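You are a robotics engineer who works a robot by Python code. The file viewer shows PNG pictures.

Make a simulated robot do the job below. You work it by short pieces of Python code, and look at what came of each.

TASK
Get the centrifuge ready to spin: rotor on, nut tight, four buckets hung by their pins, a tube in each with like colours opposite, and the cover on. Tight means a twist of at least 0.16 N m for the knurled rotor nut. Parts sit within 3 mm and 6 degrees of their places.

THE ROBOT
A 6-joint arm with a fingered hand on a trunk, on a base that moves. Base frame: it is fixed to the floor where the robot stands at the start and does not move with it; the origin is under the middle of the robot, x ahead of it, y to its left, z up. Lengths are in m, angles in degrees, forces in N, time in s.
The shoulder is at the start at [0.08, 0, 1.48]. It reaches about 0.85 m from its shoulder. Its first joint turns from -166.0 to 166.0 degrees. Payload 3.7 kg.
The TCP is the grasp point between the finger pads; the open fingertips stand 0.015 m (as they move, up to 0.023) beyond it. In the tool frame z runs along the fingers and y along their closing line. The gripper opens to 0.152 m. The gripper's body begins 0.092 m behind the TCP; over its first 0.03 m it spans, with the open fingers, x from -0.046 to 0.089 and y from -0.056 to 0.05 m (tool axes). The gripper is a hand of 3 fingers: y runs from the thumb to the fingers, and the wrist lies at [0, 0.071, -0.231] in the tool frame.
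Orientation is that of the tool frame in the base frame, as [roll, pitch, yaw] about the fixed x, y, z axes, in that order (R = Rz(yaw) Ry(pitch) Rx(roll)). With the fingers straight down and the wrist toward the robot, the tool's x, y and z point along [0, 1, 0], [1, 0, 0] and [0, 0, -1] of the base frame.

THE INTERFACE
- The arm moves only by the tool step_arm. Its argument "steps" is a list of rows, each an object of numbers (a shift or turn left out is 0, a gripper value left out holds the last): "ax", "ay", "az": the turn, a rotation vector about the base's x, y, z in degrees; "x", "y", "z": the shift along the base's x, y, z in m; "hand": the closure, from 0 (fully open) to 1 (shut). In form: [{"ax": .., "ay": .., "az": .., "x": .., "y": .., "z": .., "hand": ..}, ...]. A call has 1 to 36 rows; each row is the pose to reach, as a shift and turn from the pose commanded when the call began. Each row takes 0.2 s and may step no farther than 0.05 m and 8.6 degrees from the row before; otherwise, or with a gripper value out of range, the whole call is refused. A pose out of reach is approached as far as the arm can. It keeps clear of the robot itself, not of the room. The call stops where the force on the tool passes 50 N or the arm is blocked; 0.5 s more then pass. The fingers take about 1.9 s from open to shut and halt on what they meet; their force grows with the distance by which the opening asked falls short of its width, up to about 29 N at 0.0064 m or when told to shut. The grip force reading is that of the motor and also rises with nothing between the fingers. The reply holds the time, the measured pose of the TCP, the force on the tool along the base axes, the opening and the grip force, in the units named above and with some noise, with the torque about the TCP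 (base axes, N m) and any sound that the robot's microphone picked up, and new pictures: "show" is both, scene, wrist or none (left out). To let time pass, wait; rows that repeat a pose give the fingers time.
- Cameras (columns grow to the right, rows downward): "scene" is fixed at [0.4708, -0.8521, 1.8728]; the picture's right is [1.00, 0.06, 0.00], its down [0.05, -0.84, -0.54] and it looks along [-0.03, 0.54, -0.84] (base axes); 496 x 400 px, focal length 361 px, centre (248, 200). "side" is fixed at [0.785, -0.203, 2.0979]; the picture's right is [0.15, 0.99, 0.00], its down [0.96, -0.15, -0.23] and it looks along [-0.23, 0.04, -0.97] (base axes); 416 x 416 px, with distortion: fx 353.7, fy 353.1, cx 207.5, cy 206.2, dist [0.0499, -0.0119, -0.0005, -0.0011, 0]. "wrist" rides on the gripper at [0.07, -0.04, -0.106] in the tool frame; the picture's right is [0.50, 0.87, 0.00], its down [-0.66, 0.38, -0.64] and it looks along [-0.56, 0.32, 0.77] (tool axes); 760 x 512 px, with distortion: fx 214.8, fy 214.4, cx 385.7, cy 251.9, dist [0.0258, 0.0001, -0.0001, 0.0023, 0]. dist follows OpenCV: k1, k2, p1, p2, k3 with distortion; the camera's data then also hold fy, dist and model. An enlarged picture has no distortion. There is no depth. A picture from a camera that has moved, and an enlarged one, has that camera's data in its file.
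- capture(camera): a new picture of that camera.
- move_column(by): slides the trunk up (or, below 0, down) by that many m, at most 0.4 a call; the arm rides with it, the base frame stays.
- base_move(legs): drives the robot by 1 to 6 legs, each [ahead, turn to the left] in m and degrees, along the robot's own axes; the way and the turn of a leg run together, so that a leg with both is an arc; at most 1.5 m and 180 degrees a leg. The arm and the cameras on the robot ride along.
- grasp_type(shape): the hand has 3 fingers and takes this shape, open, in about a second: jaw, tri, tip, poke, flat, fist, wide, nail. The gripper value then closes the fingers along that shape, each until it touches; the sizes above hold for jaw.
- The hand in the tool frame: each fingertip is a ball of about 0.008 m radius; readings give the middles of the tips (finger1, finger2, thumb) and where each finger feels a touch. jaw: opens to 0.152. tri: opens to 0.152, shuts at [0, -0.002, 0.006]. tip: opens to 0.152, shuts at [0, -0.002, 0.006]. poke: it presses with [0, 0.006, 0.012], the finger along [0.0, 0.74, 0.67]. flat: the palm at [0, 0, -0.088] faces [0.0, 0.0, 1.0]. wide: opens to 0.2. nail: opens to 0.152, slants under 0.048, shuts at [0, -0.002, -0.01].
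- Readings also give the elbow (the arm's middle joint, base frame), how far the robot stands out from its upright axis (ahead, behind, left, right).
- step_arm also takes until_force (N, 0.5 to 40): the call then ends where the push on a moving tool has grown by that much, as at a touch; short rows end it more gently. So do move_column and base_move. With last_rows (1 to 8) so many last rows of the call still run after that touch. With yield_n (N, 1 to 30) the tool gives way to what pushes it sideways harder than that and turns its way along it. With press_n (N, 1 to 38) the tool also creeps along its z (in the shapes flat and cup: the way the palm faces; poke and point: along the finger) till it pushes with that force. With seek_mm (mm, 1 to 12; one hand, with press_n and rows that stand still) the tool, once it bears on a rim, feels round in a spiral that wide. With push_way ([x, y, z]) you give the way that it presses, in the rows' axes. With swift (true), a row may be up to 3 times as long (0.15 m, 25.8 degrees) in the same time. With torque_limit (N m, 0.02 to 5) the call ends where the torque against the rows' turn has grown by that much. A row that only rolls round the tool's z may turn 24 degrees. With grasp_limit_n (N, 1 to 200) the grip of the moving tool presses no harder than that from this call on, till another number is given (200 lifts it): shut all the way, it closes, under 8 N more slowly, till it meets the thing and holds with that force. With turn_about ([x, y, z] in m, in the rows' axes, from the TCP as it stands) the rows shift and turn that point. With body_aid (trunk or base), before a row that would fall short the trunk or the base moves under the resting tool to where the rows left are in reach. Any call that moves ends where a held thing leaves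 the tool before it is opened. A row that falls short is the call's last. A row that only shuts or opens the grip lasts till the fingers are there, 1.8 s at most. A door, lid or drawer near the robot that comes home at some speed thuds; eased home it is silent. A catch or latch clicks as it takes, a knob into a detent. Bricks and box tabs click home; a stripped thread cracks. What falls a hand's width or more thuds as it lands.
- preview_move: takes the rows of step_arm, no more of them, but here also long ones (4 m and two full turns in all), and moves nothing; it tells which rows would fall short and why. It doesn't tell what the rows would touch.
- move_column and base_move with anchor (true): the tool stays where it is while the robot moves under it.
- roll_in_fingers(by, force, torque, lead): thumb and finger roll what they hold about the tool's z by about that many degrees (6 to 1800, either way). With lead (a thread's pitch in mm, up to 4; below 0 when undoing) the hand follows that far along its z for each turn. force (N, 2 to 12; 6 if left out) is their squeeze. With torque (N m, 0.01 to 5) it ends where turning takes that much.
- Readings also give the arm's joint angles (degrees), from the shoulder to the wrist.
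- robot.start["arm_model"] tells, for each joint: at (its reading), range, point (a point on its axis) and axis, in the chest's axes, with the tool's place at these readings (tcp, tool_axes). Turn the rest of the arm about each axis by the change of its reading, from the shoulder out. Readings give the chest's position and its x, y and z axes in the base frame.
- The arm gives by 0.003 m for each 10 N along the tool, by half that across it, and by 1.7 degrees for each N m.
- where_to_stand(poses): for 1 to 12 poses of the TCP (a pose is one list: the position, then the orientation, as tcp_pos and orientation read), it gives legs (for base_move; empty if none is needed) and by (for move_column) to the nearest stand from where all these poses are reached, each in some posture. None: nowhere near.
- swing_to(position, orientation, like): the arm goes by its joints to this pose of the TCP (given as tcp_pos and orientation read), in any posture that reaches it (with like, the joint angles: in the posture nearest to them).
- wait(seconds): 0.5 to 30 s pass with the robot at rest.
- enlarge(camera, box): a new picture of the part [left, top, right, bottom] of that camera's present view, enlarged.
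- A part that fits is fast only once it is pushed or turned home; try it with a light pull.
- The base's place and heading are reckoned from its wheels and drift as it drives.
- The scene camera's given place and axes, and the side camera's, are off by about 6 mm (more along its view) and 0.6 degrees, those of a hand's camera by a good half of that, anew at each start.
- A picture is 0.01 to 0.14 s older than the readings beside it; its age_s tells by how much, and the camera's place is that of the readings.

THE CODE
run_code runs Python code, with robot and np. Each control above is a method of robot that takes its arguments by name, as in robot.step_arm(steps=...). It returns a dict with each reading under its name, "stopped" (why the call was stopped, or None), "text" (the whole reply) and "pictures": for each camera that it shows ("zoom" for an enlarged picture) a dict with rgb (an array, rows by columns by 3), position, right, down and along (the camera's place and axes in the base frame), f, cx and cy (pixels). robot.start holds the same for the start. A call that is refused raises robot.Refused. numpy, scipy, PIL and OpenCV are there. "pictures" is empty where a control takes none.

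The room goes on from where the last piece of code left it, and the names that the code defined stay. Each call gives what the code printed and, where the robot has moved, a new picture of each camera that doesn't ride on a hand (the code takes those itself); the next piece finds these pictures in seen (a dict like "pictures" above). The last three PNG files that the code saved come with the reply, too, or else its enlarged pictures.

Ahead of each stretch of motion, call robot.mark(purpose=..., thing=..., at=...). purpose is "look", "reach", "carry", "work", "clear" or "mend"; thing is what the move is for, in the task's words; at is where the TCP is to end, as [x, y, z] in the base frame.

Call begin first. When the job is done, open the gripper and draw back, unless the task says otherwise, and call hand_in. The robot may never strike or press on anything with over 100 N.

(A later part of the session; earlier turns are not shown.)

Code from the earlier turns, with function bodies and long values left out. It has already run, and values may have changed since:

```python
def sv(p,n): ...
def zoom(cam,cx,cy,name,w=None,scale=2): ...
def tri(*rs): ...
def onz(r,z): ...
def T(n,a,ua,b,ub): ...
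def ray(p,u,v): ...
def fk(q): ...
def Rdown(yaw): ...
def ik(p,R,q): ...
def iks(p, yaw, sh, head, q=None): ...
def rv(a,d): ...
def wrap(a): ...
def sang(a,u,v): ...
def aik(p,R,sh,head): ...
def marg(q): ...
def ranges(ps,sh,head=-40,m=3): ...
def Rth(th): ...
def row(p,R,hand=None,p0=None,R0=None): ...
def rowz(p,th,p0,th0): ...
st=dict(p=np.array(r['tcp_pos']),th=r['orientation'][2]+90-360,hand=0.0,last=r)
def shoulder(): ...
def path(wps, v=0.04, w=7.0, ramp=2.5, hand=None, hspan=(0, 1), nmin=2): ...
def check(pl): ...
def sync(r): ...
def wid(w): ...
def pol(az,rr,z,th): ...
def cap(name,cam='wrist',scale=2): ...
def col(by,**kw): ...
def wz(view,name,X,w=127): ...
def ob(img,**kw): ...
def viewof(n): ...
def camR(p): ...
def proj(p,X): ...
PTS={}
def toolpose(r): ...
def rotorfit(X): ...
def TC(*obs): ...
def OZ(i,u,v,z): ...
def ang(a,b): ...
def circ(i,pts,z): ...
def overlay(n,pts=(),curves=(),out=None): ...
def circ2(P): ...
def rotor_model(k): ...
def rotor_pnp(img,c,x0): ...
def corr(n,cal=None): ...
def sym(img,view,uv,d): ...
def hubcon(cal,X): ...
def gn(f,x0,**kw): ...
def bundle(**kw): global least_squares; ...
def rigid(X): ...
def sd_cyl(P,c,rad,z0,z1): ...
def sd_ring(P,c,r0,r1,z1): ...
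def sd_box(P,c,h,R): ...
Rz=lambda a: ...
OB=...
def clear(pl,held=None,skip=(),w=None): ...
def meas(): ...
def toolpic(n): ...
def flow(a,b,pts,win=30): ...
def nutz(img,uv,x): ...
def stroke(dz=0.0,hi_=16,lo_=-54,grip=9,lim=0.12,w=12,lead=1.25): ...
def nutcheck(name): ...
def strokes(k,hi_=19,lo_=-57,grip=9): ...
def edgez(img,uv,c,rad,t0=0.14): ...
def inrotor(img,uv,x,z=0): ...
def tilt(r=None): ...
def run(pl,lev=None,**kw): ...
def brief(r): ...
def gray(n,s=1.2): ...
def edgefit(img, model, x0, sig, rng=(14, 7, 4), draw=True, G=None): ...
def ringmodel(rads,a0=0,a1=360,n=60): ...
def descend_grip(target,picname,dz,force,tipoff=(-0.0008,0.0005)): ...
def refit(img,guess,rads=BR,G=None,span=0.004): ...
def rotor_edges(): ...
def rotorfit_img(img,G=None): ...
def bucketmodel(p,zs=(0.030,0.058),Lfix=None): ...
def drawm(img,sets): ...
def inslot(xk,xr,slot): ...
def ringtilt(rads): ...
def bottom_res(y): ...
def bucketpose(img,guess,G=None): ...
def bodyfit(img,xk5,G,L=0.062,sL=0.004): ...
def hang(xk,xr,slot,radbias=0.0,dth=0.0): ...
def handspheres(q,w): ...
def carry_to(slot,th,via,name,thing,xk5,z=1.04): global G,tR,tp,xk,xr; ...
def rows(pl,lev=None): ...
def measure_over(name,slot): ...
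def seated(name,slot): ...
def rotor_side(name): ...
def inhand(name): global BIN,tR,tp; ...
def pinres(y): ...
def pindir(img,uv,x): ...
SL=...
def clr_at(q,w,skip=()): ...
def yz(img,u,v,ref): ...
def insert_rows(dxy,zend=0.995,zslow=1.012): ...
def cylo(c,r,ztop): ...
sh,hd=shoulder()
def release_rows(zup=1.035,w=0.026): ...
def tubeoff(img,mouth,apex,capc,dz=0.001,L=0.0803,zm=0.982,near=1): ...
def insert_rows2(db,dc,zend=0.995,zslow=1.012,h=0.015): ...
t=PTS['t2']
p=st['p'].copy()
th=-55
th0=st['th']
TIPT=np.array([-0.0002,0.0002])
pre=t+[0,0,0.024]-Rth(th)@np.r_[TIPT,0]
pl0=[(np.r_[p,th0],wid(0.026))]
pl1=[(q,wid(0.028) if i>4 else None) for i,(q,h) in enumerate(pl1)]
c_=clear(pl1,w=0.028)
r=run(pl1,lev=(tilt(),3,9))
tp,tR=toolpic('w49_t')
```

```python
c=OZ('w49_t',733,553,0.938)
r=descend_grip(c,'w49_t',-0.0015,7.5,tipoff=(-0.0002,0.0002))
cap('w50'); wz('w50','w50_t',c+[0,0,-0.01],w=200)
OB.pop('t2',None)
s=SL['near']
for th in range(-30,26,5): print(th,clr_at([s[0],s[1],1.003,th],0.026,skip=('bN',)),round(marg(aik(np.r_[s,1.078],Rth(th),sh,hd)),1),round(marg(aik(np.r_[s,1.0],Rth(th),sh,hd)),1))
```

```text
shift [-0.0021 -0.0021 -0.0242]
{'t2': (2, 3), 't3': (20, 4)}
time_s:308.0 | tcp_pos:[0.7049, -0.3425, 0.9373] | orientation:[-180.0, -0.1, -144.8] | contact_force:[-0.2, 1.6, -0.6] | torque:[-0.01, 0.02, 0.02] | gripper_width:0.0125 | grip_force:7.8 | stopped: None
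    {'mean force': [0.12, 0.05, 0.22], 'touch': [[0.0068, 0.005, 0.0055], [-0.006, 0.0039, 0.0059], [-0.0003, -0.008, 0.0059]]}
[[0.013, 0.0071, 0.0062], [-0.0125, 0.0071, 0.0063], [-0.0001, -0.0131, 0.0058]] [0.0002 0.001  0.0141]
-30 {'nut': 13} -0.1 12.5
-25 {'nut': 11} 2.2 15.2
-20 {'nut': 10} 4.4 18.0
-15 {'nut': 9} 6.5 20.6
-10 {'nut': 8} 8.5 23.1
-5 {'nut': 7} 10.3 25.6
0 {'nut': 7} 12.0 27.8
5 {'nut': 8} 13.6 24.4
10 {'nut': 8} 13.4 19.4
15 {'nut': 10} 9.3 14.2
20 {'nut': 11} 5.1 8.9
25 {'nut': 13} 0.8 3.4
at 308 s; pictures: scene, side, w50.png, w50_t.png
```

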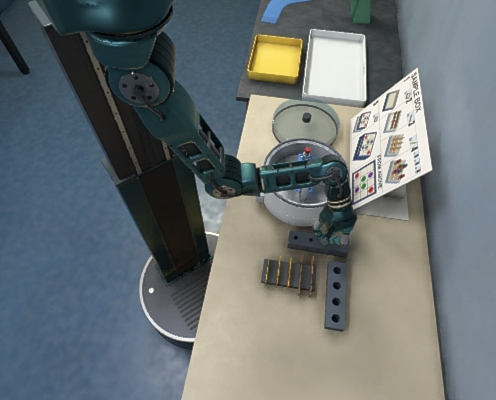

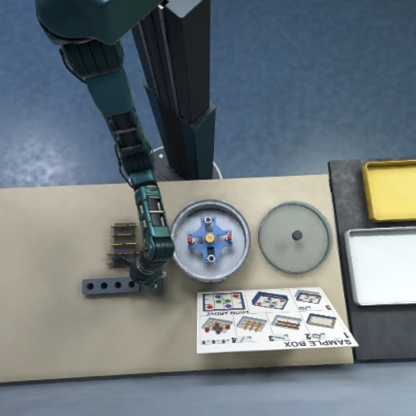

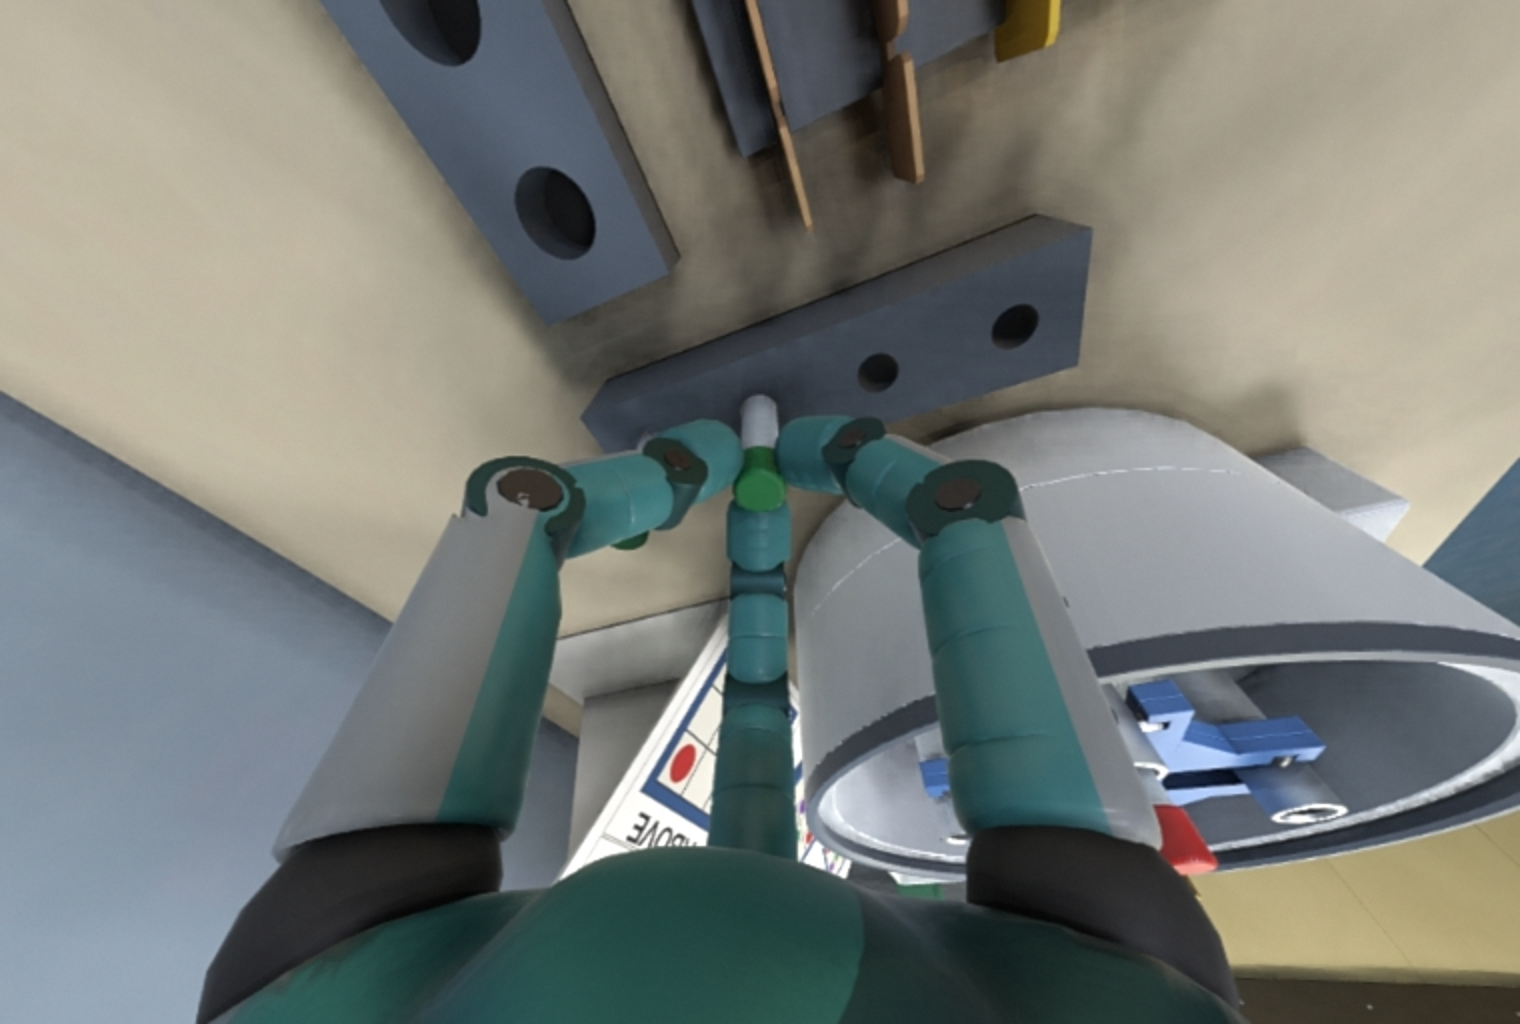

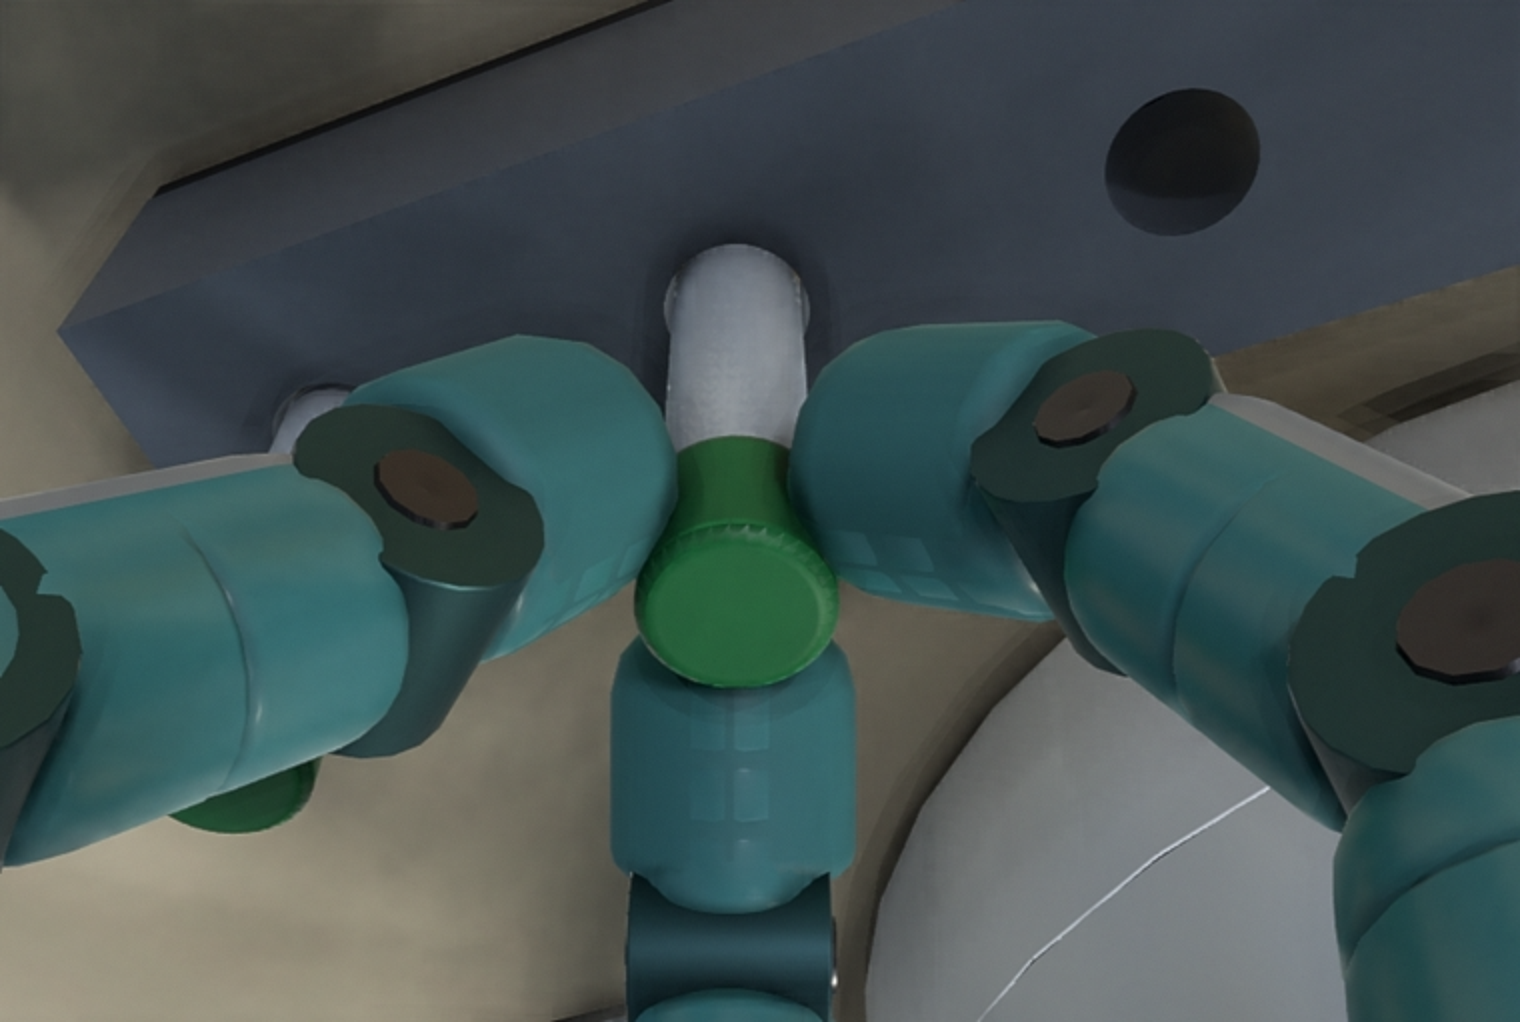

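```python
p=st['p'].copy(); th=-15
e=np.r_[0.5680,-0.1446,1.077]-Rth(th)@np.array([0.0002,0.0005,0])
pl=path([[p[0],p[1],0.985,-55],[p[0]-0.016,p[1]+0.006,1.05,-50],[0.625,-0.285,1.078,-38],[0.580,-0.215,1.078,-26],[e[0],e[1],1.077,th]],v=0.028,ramp=3)
print(check(pl),clear(pl,held=(0.08,0.0065),w=0.014))
for q,h in pl: print(q.round(4),round(marg(aik(q[:3],Rth(q[3]),sh,hd)),1))
```

```text
(16, np.float64(5.2), 11, array([ -85.,    7.,  130.,  -37., -110., -140.])) {'bowl': (18, 9), 'rotor': (29, 15), 'trackk': (-24, 0), 't3': (21, 0), 'bN': (14, 15)}
[  0.7045  -0.3453   0.9426 -55.    ] 32.5
[  0.7045  -0.3453   0.9564 -55.    ] 30.1
[  0.7045  -0.3453   0.9796 -55.    ] 26.2
[  0.7024  -0.3446   1.0072 -54.2952] 21.7
[  0.6958  -0.3422   1.034  -52.157 ] 17.6
[  0.6822  -0.3356   1.0565 -48.5682] 14.0
[  0.6622  -0.3205   1.0683 -44.9419] 11.1
[  0.6422  -0.3027   1.0754 -41.4131] 8.7
[  0.6231  -0.2828   1.078  -37.5711] 7.2
[  0.6055  -0.2614   1.078  -33.6825] 6.3
[  0.59    -0.2384   1.078  -29.8253] 5.5
[  0.5794  -0.2128   1.078  -25.6449] 5.2
[  0.573   -0.1858   1.0778 -21.333 ] 5.4
[  0.5695  -0.163    1.0774 -17.799 ] 6.0
[  0.5686  -0.1492   1.0771 -15.6968] 6.5
[  0.5685  -0.1445   1.077  -15.    ] 6.7
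at 308 s; pictures: none, as the robot has not moved
```

```python
robot.mark(purpose='carry',thing='first green tube',at=[float(e[0]),float(e[1]),1.003])
r=run(pl,grasp_limit_n=10); print(r['fingertips'],circ2(r['fingertips']))
cap('w51'); wz('w51','w51_t',np.r_[s,1.02],w=220)
zoom('scene',*proj(seen['scene'],np.r_[s,1.02])[0],'sc_t51')
```

```text
time_s:311.8 | tcp_pos:[0.5706, -0.143, 1.0776] | orientation:[-179.8, 0.1, -105.4] | contact_force:[0.7, -0.1, -0.6] | torque:[-0.04, -0.02, 0.01] | gripper_width:0.0129 | grip_force:10.6 | stopped: None
    {'touch': [[0.0066, 0.0043, 0.0053], [-0.0065, 0.0036, 0.0062], [-0.0002, -0.0082, 0.0052]]}
[[0.0114, 0.0073, 0.0052], [-0.0125, 0.0071, 0.0063], [0.0002, -0.0131, 0.0051]] [-0.0005  0.0006  0.0137]
at 312 s; pictures: scene, side, w51.png, w51_t.png, sc_t51.png
```

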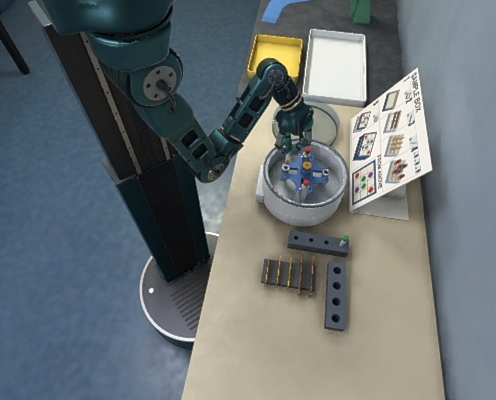

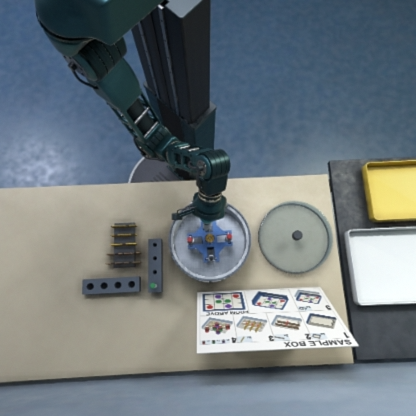

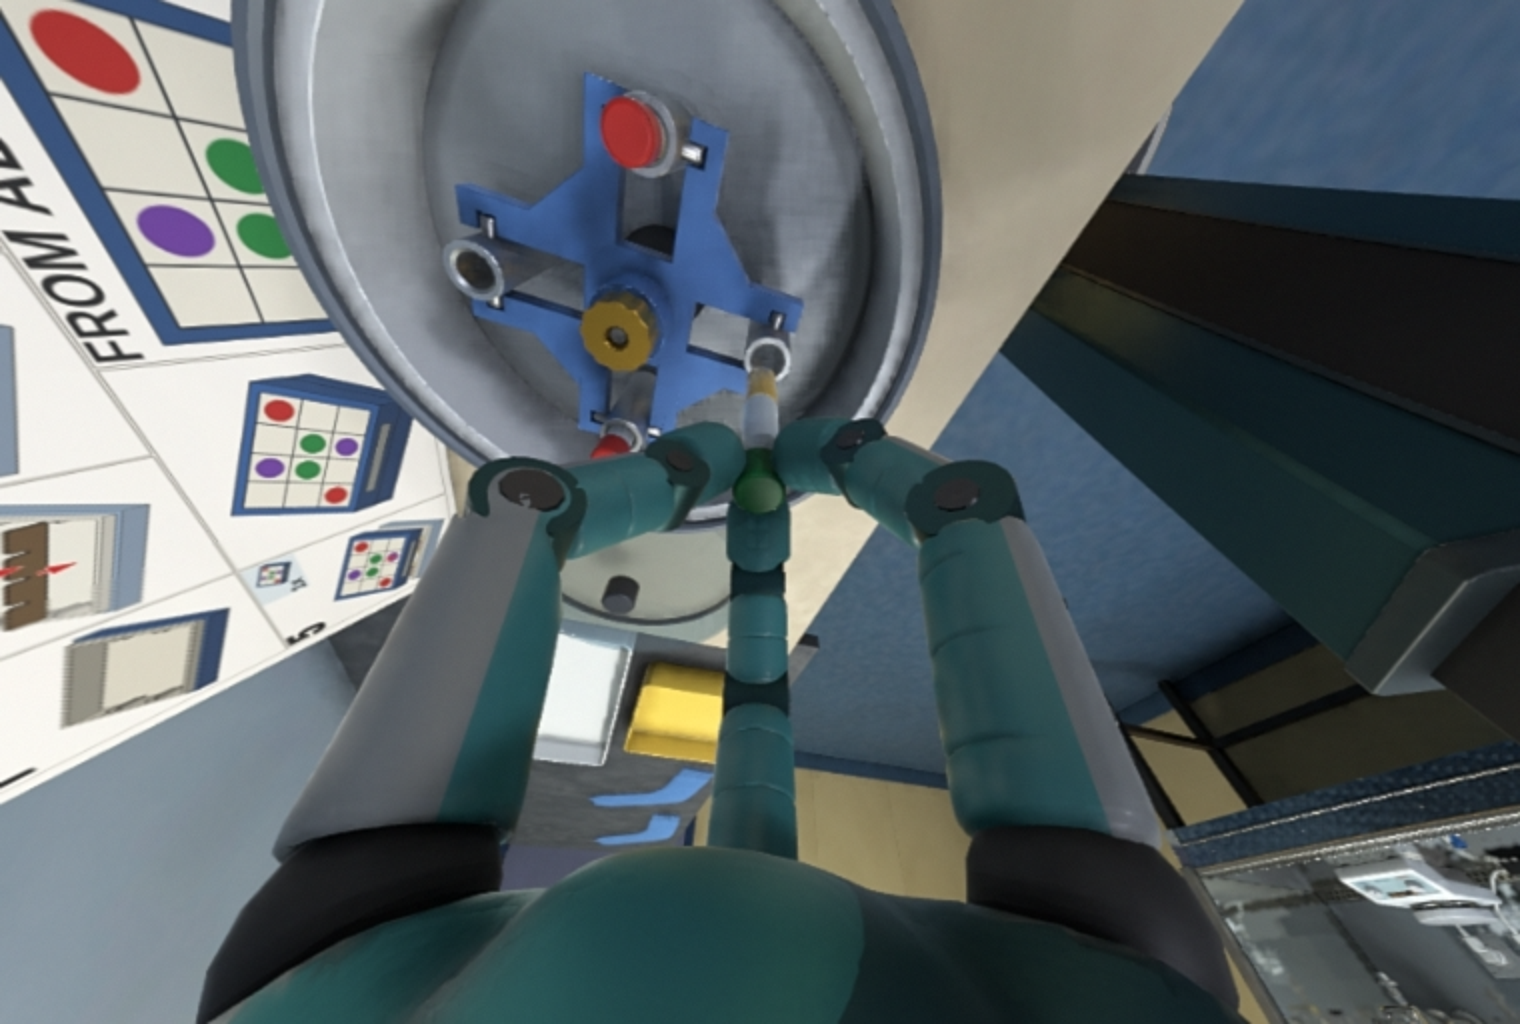

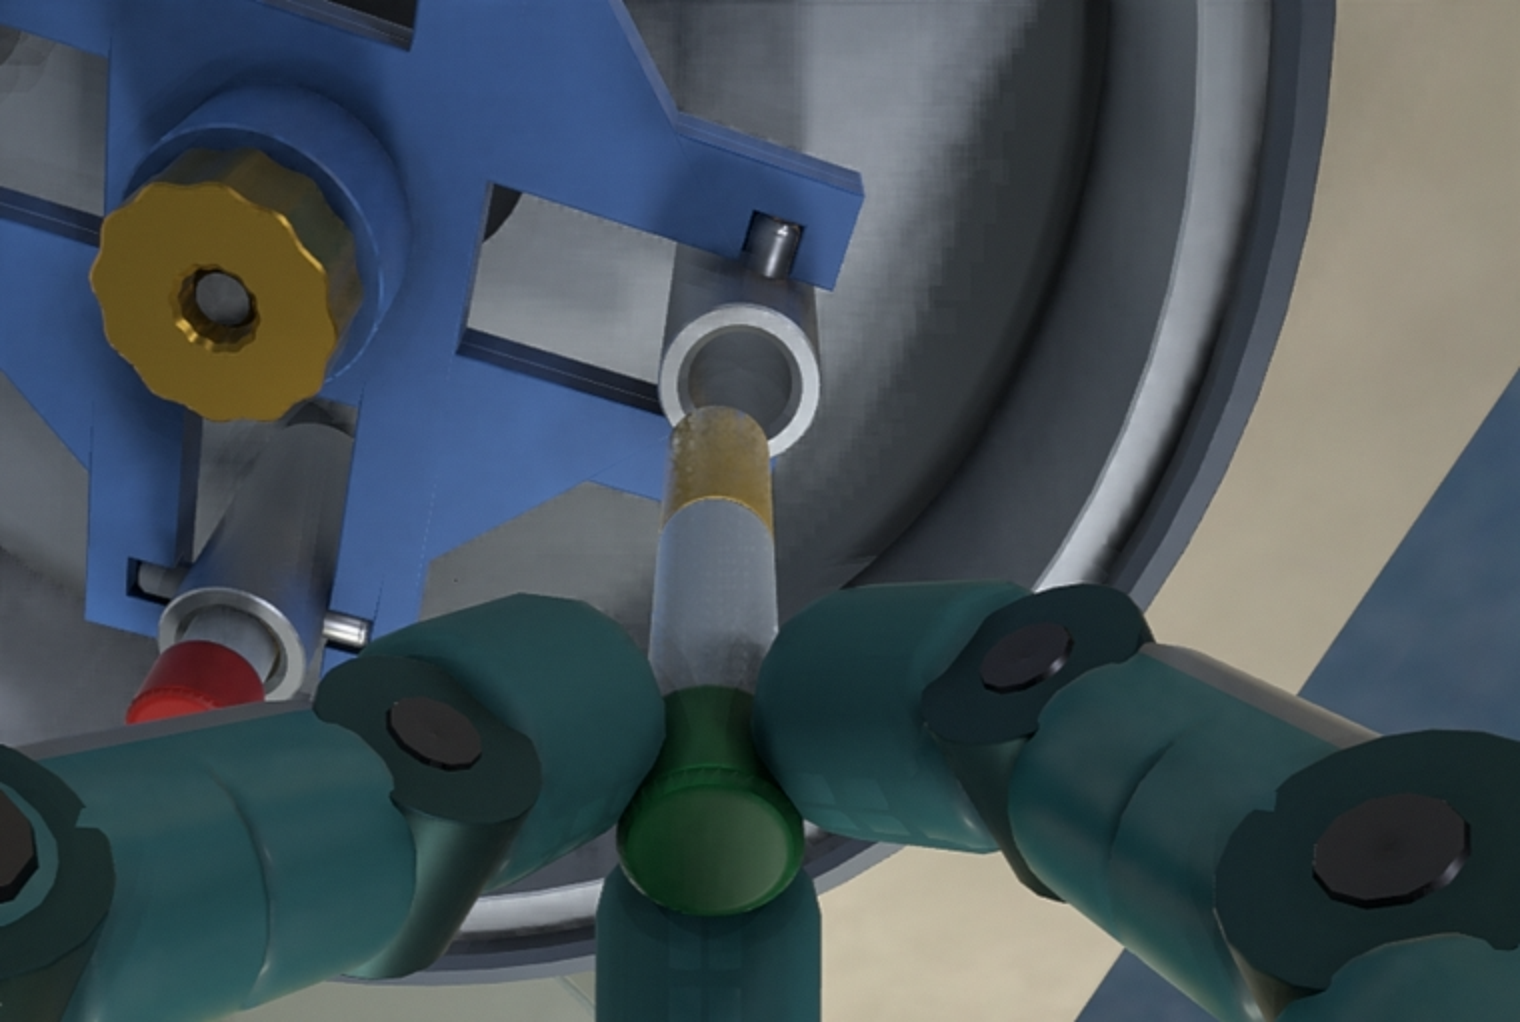

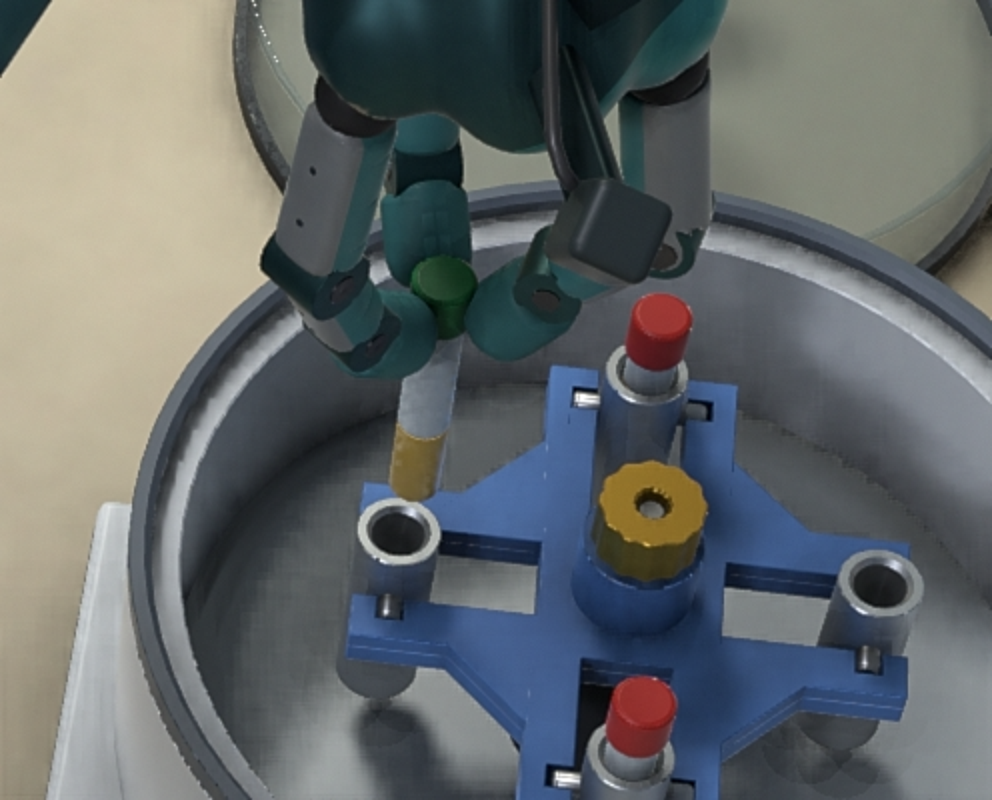

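```python
print(tubeoff('w51_t',(740,382),(718,406),(710,843)))
print(tubeoff('sc_t51',(399,531),(412,501),(443,280)))
print(toolpic('w51_t')[0],meas(),st['p'])
```

```text
(array([ 0.5685, -0.145 ,  0.982 ]), 'bottom-mouth', array([2.1, 3.8]), 'cap-mouth', array([0.7, 2.6]), 'h', np.float64(0.0164))
(array([ 0.568 , -0.1452,  0.982 ]), 'bottom-mouth', array([2.4, 3.8]), 'cap-mouth', array([0.8, 2.2]), 'h', 0.0163)
[ 0.5698 -0.1431  1.0777] [ 0.5706 -0.143   1.0776] [ 0.5685 -0.1445  1.077 ]
at 312 s; pictures: none, as the robot has not moved
```

```python
pl=insert_rows2((0.0021,0.0038),(0.0007,0.0024),zend=0.994,zslow=1.011,h=0.016); print(len(pl),check(pl),clear(pl,w=0.015))
r=run(pl,until_force=3); print(r['fingertips'])
cap('w52'); wz('w52','w52_t',np.r_[s,0.99],w=220)
zoom('scene',*proj(seen['scene'],np.r_[s,0.99])[0],'sc_t52')
```

```text
25 (25, np.float64(7.0), 0, array([ -95.,   10.,  124.,  -36., -108., -139.])) {'bowl': (27, 24), 'stud': (18, 24), 'hub': (15, 24), 'rotor': (11, 24), 'nut': (7, 24), 'bN': (-3, 24)}
time_s:316.8 | tcp_pos:[0.5675, -0.1456, 1.0014] | orientation:[-179.8, 0.1, -105.4] | contact_force:[-1.1, -0.4, 1.3] | torque:[0.03, -0.02, 0.0] | gripper_width:0.0132 | grip_force:10.2 | stopped: stopped in row 23: the force on the tool changed by as much as was asked; the commanded pose now lies on the row's line, as far along as the tool got
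    {'touch': [[0.0069, 0.0049, 0.0057], [-0.0058, 0.005, 0.0059], [0.0001, -0.0069, 0.0039]]}
[[0.0114, 0.0073, 0.0052], [-0.0125, 0.0071, 0.0063], [0.0002, -0.0131, 0.0051]]
at 317 s; pictures: scene, side, w52.png, w52_t.png, sc_t52.png
```

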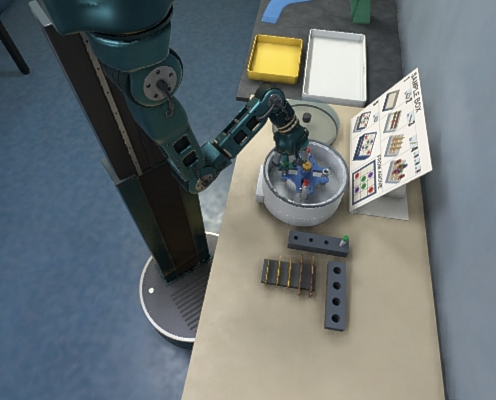

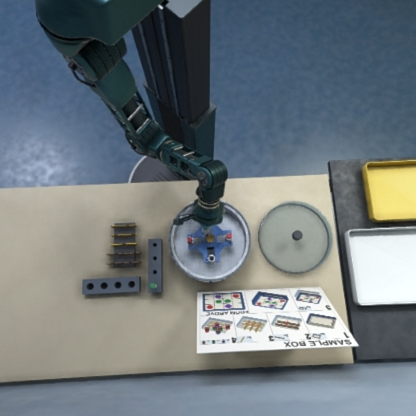

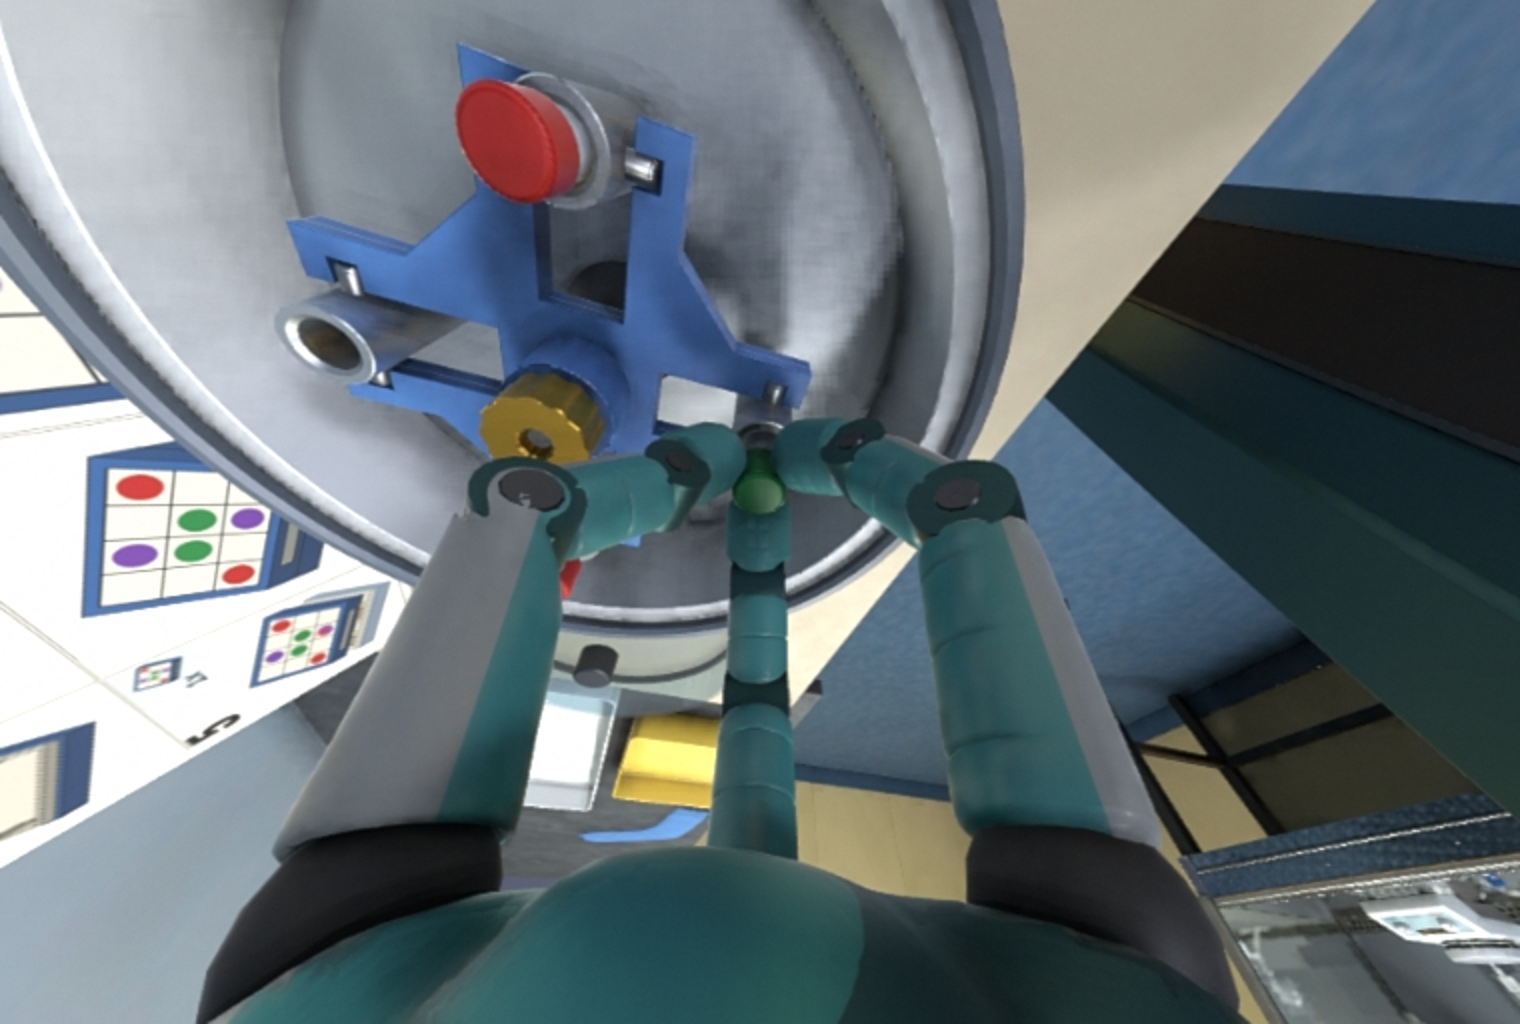

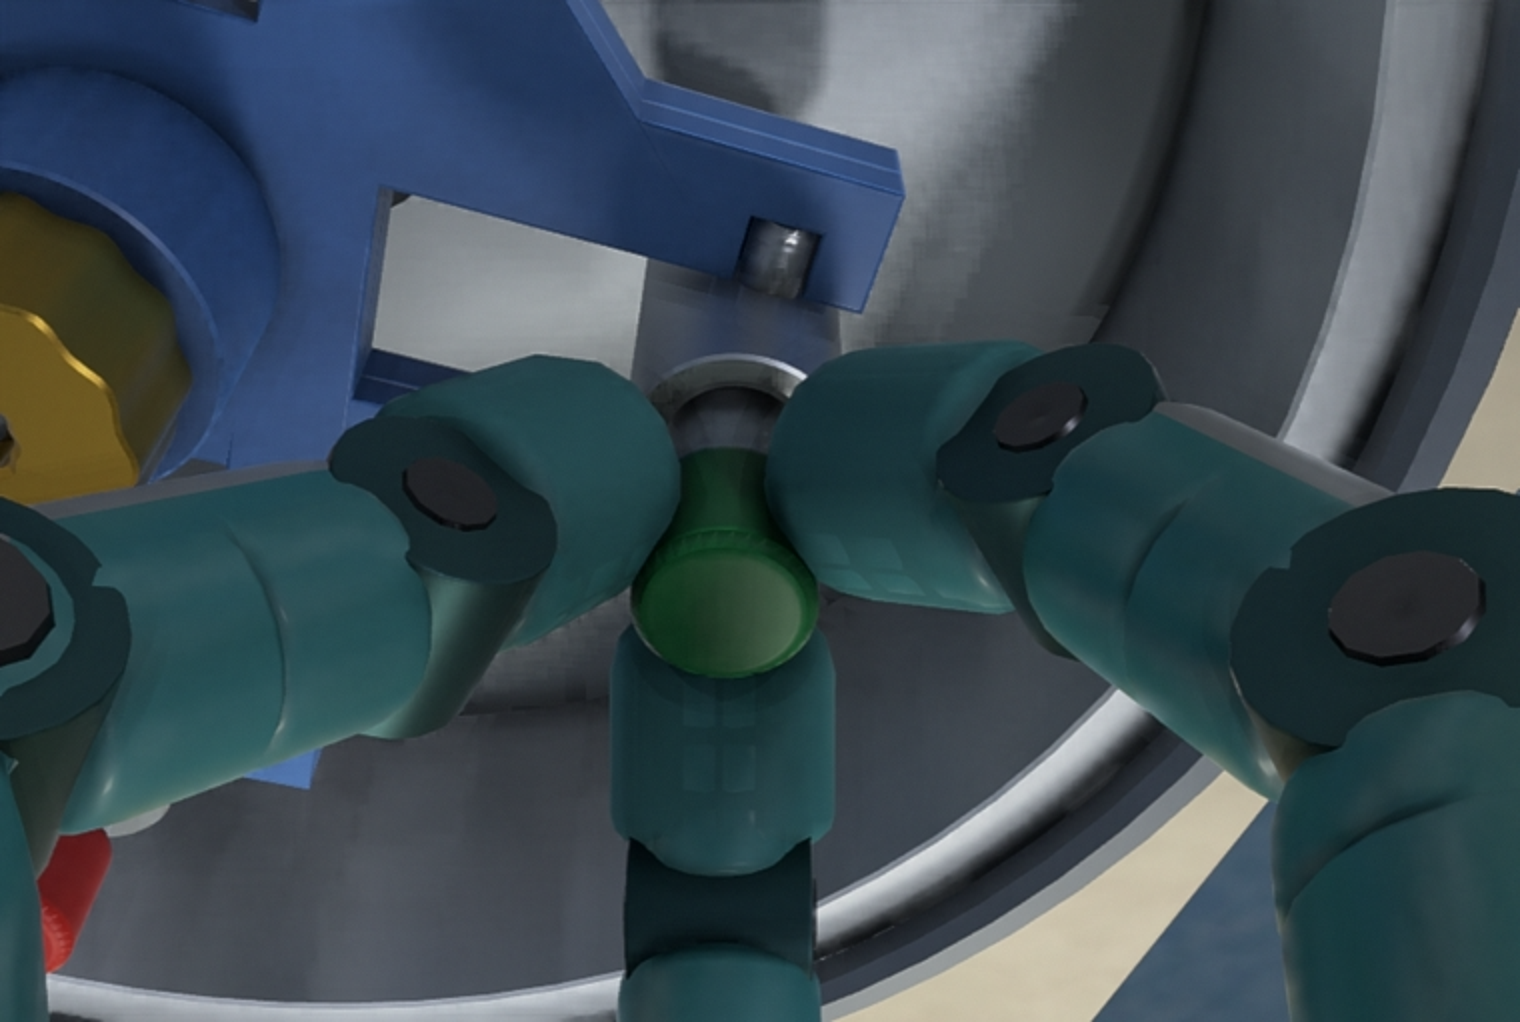

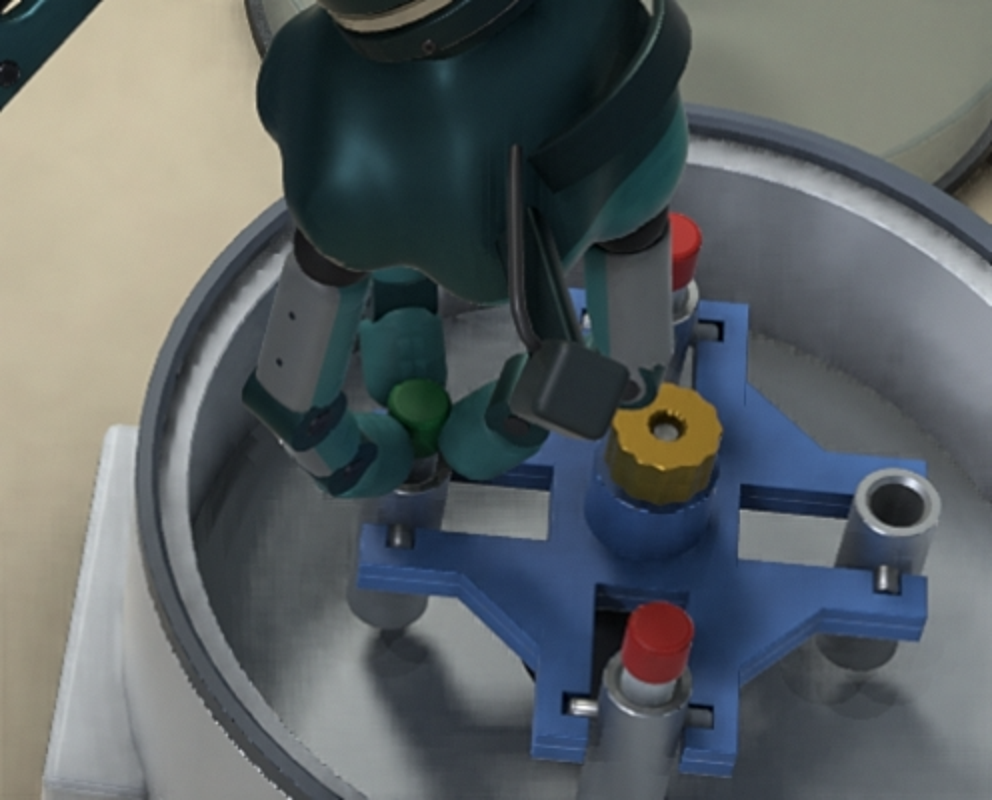

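```python
OB['tN']=cylo((0.568,-0.145),0.008,1.005)
t=PTS['t3']
for th in range(-70,-15,5):
    print(th,clr_at([t[0],t[1],t[2]-0.0015,th],0.028,skip=('t3',)),round(marg(aik(t,Rth(th),sh,hd)),1),round(marg(aik(t+[0,0,0.12],Rth(th),sh,hd)),1))
s=SL['far']
for th in range(-55,16,5): print(th,clr_at([s[0],s[1],1.002,th],0.026,skip=('bF',)),round(marg(aik(np.r_[s,1.078],Rth(th),sh,hd)),1),round(marg(aik(np.r_[s,1.0],Rth(th),sh,hd)),1))
```

```text
-70 {} 29.9 11.2
-65 {} 32.5 13.5
-60 {} 35.1 15.8
-55 {} 37.7 18.0
-50 {} 40.2 20.1
-45 {} 42.7 22.0
-40 {} 41.3 23.9
-35 {} 35.8 25.3
-30 {} 30.1 20.7
-25 {} 24.2 16.0
-20 {} 18.0 11.2
-55 {'nut': 7} 1.6 12.4
-50 {'nut': 8} 4.0 15.0
-45 {'nut': 9} 6.3 17.5
-40 {'nut': 11} 8.6 20.1
-35 {'nut': 13} 10.8 22.6
-30 {} 12.9 25.1
-25 {} 14.9 27.5
-20 {} 16.8 29.8
-15 {} 18.6 32.0
-10 {} 20.2 30.5
-5 {} 19.6 25.4
0 {} 15.2 20.2
5 {} 10.8 14.9
10 {} 6.3 9.5
15 {} 1.7 3.9
at 317 s; pictures: none, as the robot has not moved
```

```python
p=st['p'].copy(); th=-42; th0=st['th']
pre=t+[0,0,0.024]-Rth(th)@np.r_[TIPT,0]
pl0=[(np.r_[p,th0],wid(0.026))]
pl1=path([[p[0],p[1],1.034,th0],[p[0]+0.03,p[1]-0.035,1.05,th0-4],[pre[0]-0.035,pre[1]+0.04,1.032,-37],[pre[0],pre[1],0.988,th],[pre[0],pre[1],pre[2],th]],v=0.033,ramp=3)
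pl1=[(q,wid(0.028) if i>4 else None) for i,(q,h) in enumerate(pl1)]
print(check(pl1),clear(pl1,w=0.028))
for q,h in pl1: print(q.round(4))
c_=clear(pl1,w=0.028)
assert all(v[0]>=5 for k,v in c_.items() if k!='tN')
robot.mark(purpose='clear',thing='first green tube',at=[float(p[0]),float(p[1]),1.034])
r=run(pl0)
robot.mark(purpose='reach',thing='second green tube',at=[float(x) for x in t])
r=run(pl1,lev=(tilt(),3,9)); print(r['orientation'])
cap('w53'); wz('w53','w53_t',t+[0,0,-0.01],w=200)
zoom('side',*proj(seen['side'],[0.63,-0.147,0.99])[0],'si_t53',w=92)
```

```text
(14, np.float64(13.0), 2, array([ -93.,    7.,  121.,  -35., -102., -135.])) {'bowl': (30, 0), 'stud': (20, 0), 'hub': (17, 0), 'rotor': (22, 0), 't3': (14, 13), 'nut': (10, 0), 'bN': (9, 0), 'tR': (28, 5), 'tN': (5, 0)}
[  0.5675  -0.1456   1.0068 -15.4   ]
[  0.5675  -0.1456   1.023  -15.4   ]
[  0.5754  -0.1549   1.0434 -16.434 ]
[  0.596   -0.1789   1.05   -19.1975]
[  0.6179  -0.2029   1.0494 -22.2923]
[  0.6403  -0.2264   1.0476 -25.5622]
[  0.6629  -0.2495   1.0448 -28.9125]
[  0.6853  -0.2727   1.0407 -32.2662]
[  0.7073  -0.2959   1.0352 -35.5338]
[  0.7281  -0.3189   1.026  -38.5377]
[  0.7456  -0.3389   1.0077 -41.0315]
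[  0.7524  -0.3468   0.9837 -42.    ]
[  0.7524  -0.3468   0.9675 -42.    ]
[  0.7524  -0.3468   0.9621 -42.    ]
time_s:318.0 | tcp_pos:[0.5692, -0.1468, 1.0008] | orientation:[-179.8, 0.1, -105.4] | contact_force:[0.7, 0.4, 0.8] | torque:[-0.01, 0.02, -0.01] | gripper_width:0.026 | grip_force:0.0 | stopped: None
    {'mean force': [-0.22, -0.16, 0.7]}
time_s:321.3 | tcp_pos:[0.7536, -0.3481, 0.9628] | orientation:[179.8, 0.0, -131.6] | contact_force:[1.2, 0.6, 0.1] | torque:[0.0, 0.03, -0.02] | gripper_width:0.0272 | grip_force:0.0 | stopped: None
[179.8, 0.0, -131.6]
at 321 s; pictures: scene, side, w53.png, w53_t.png, si_t53.png
```

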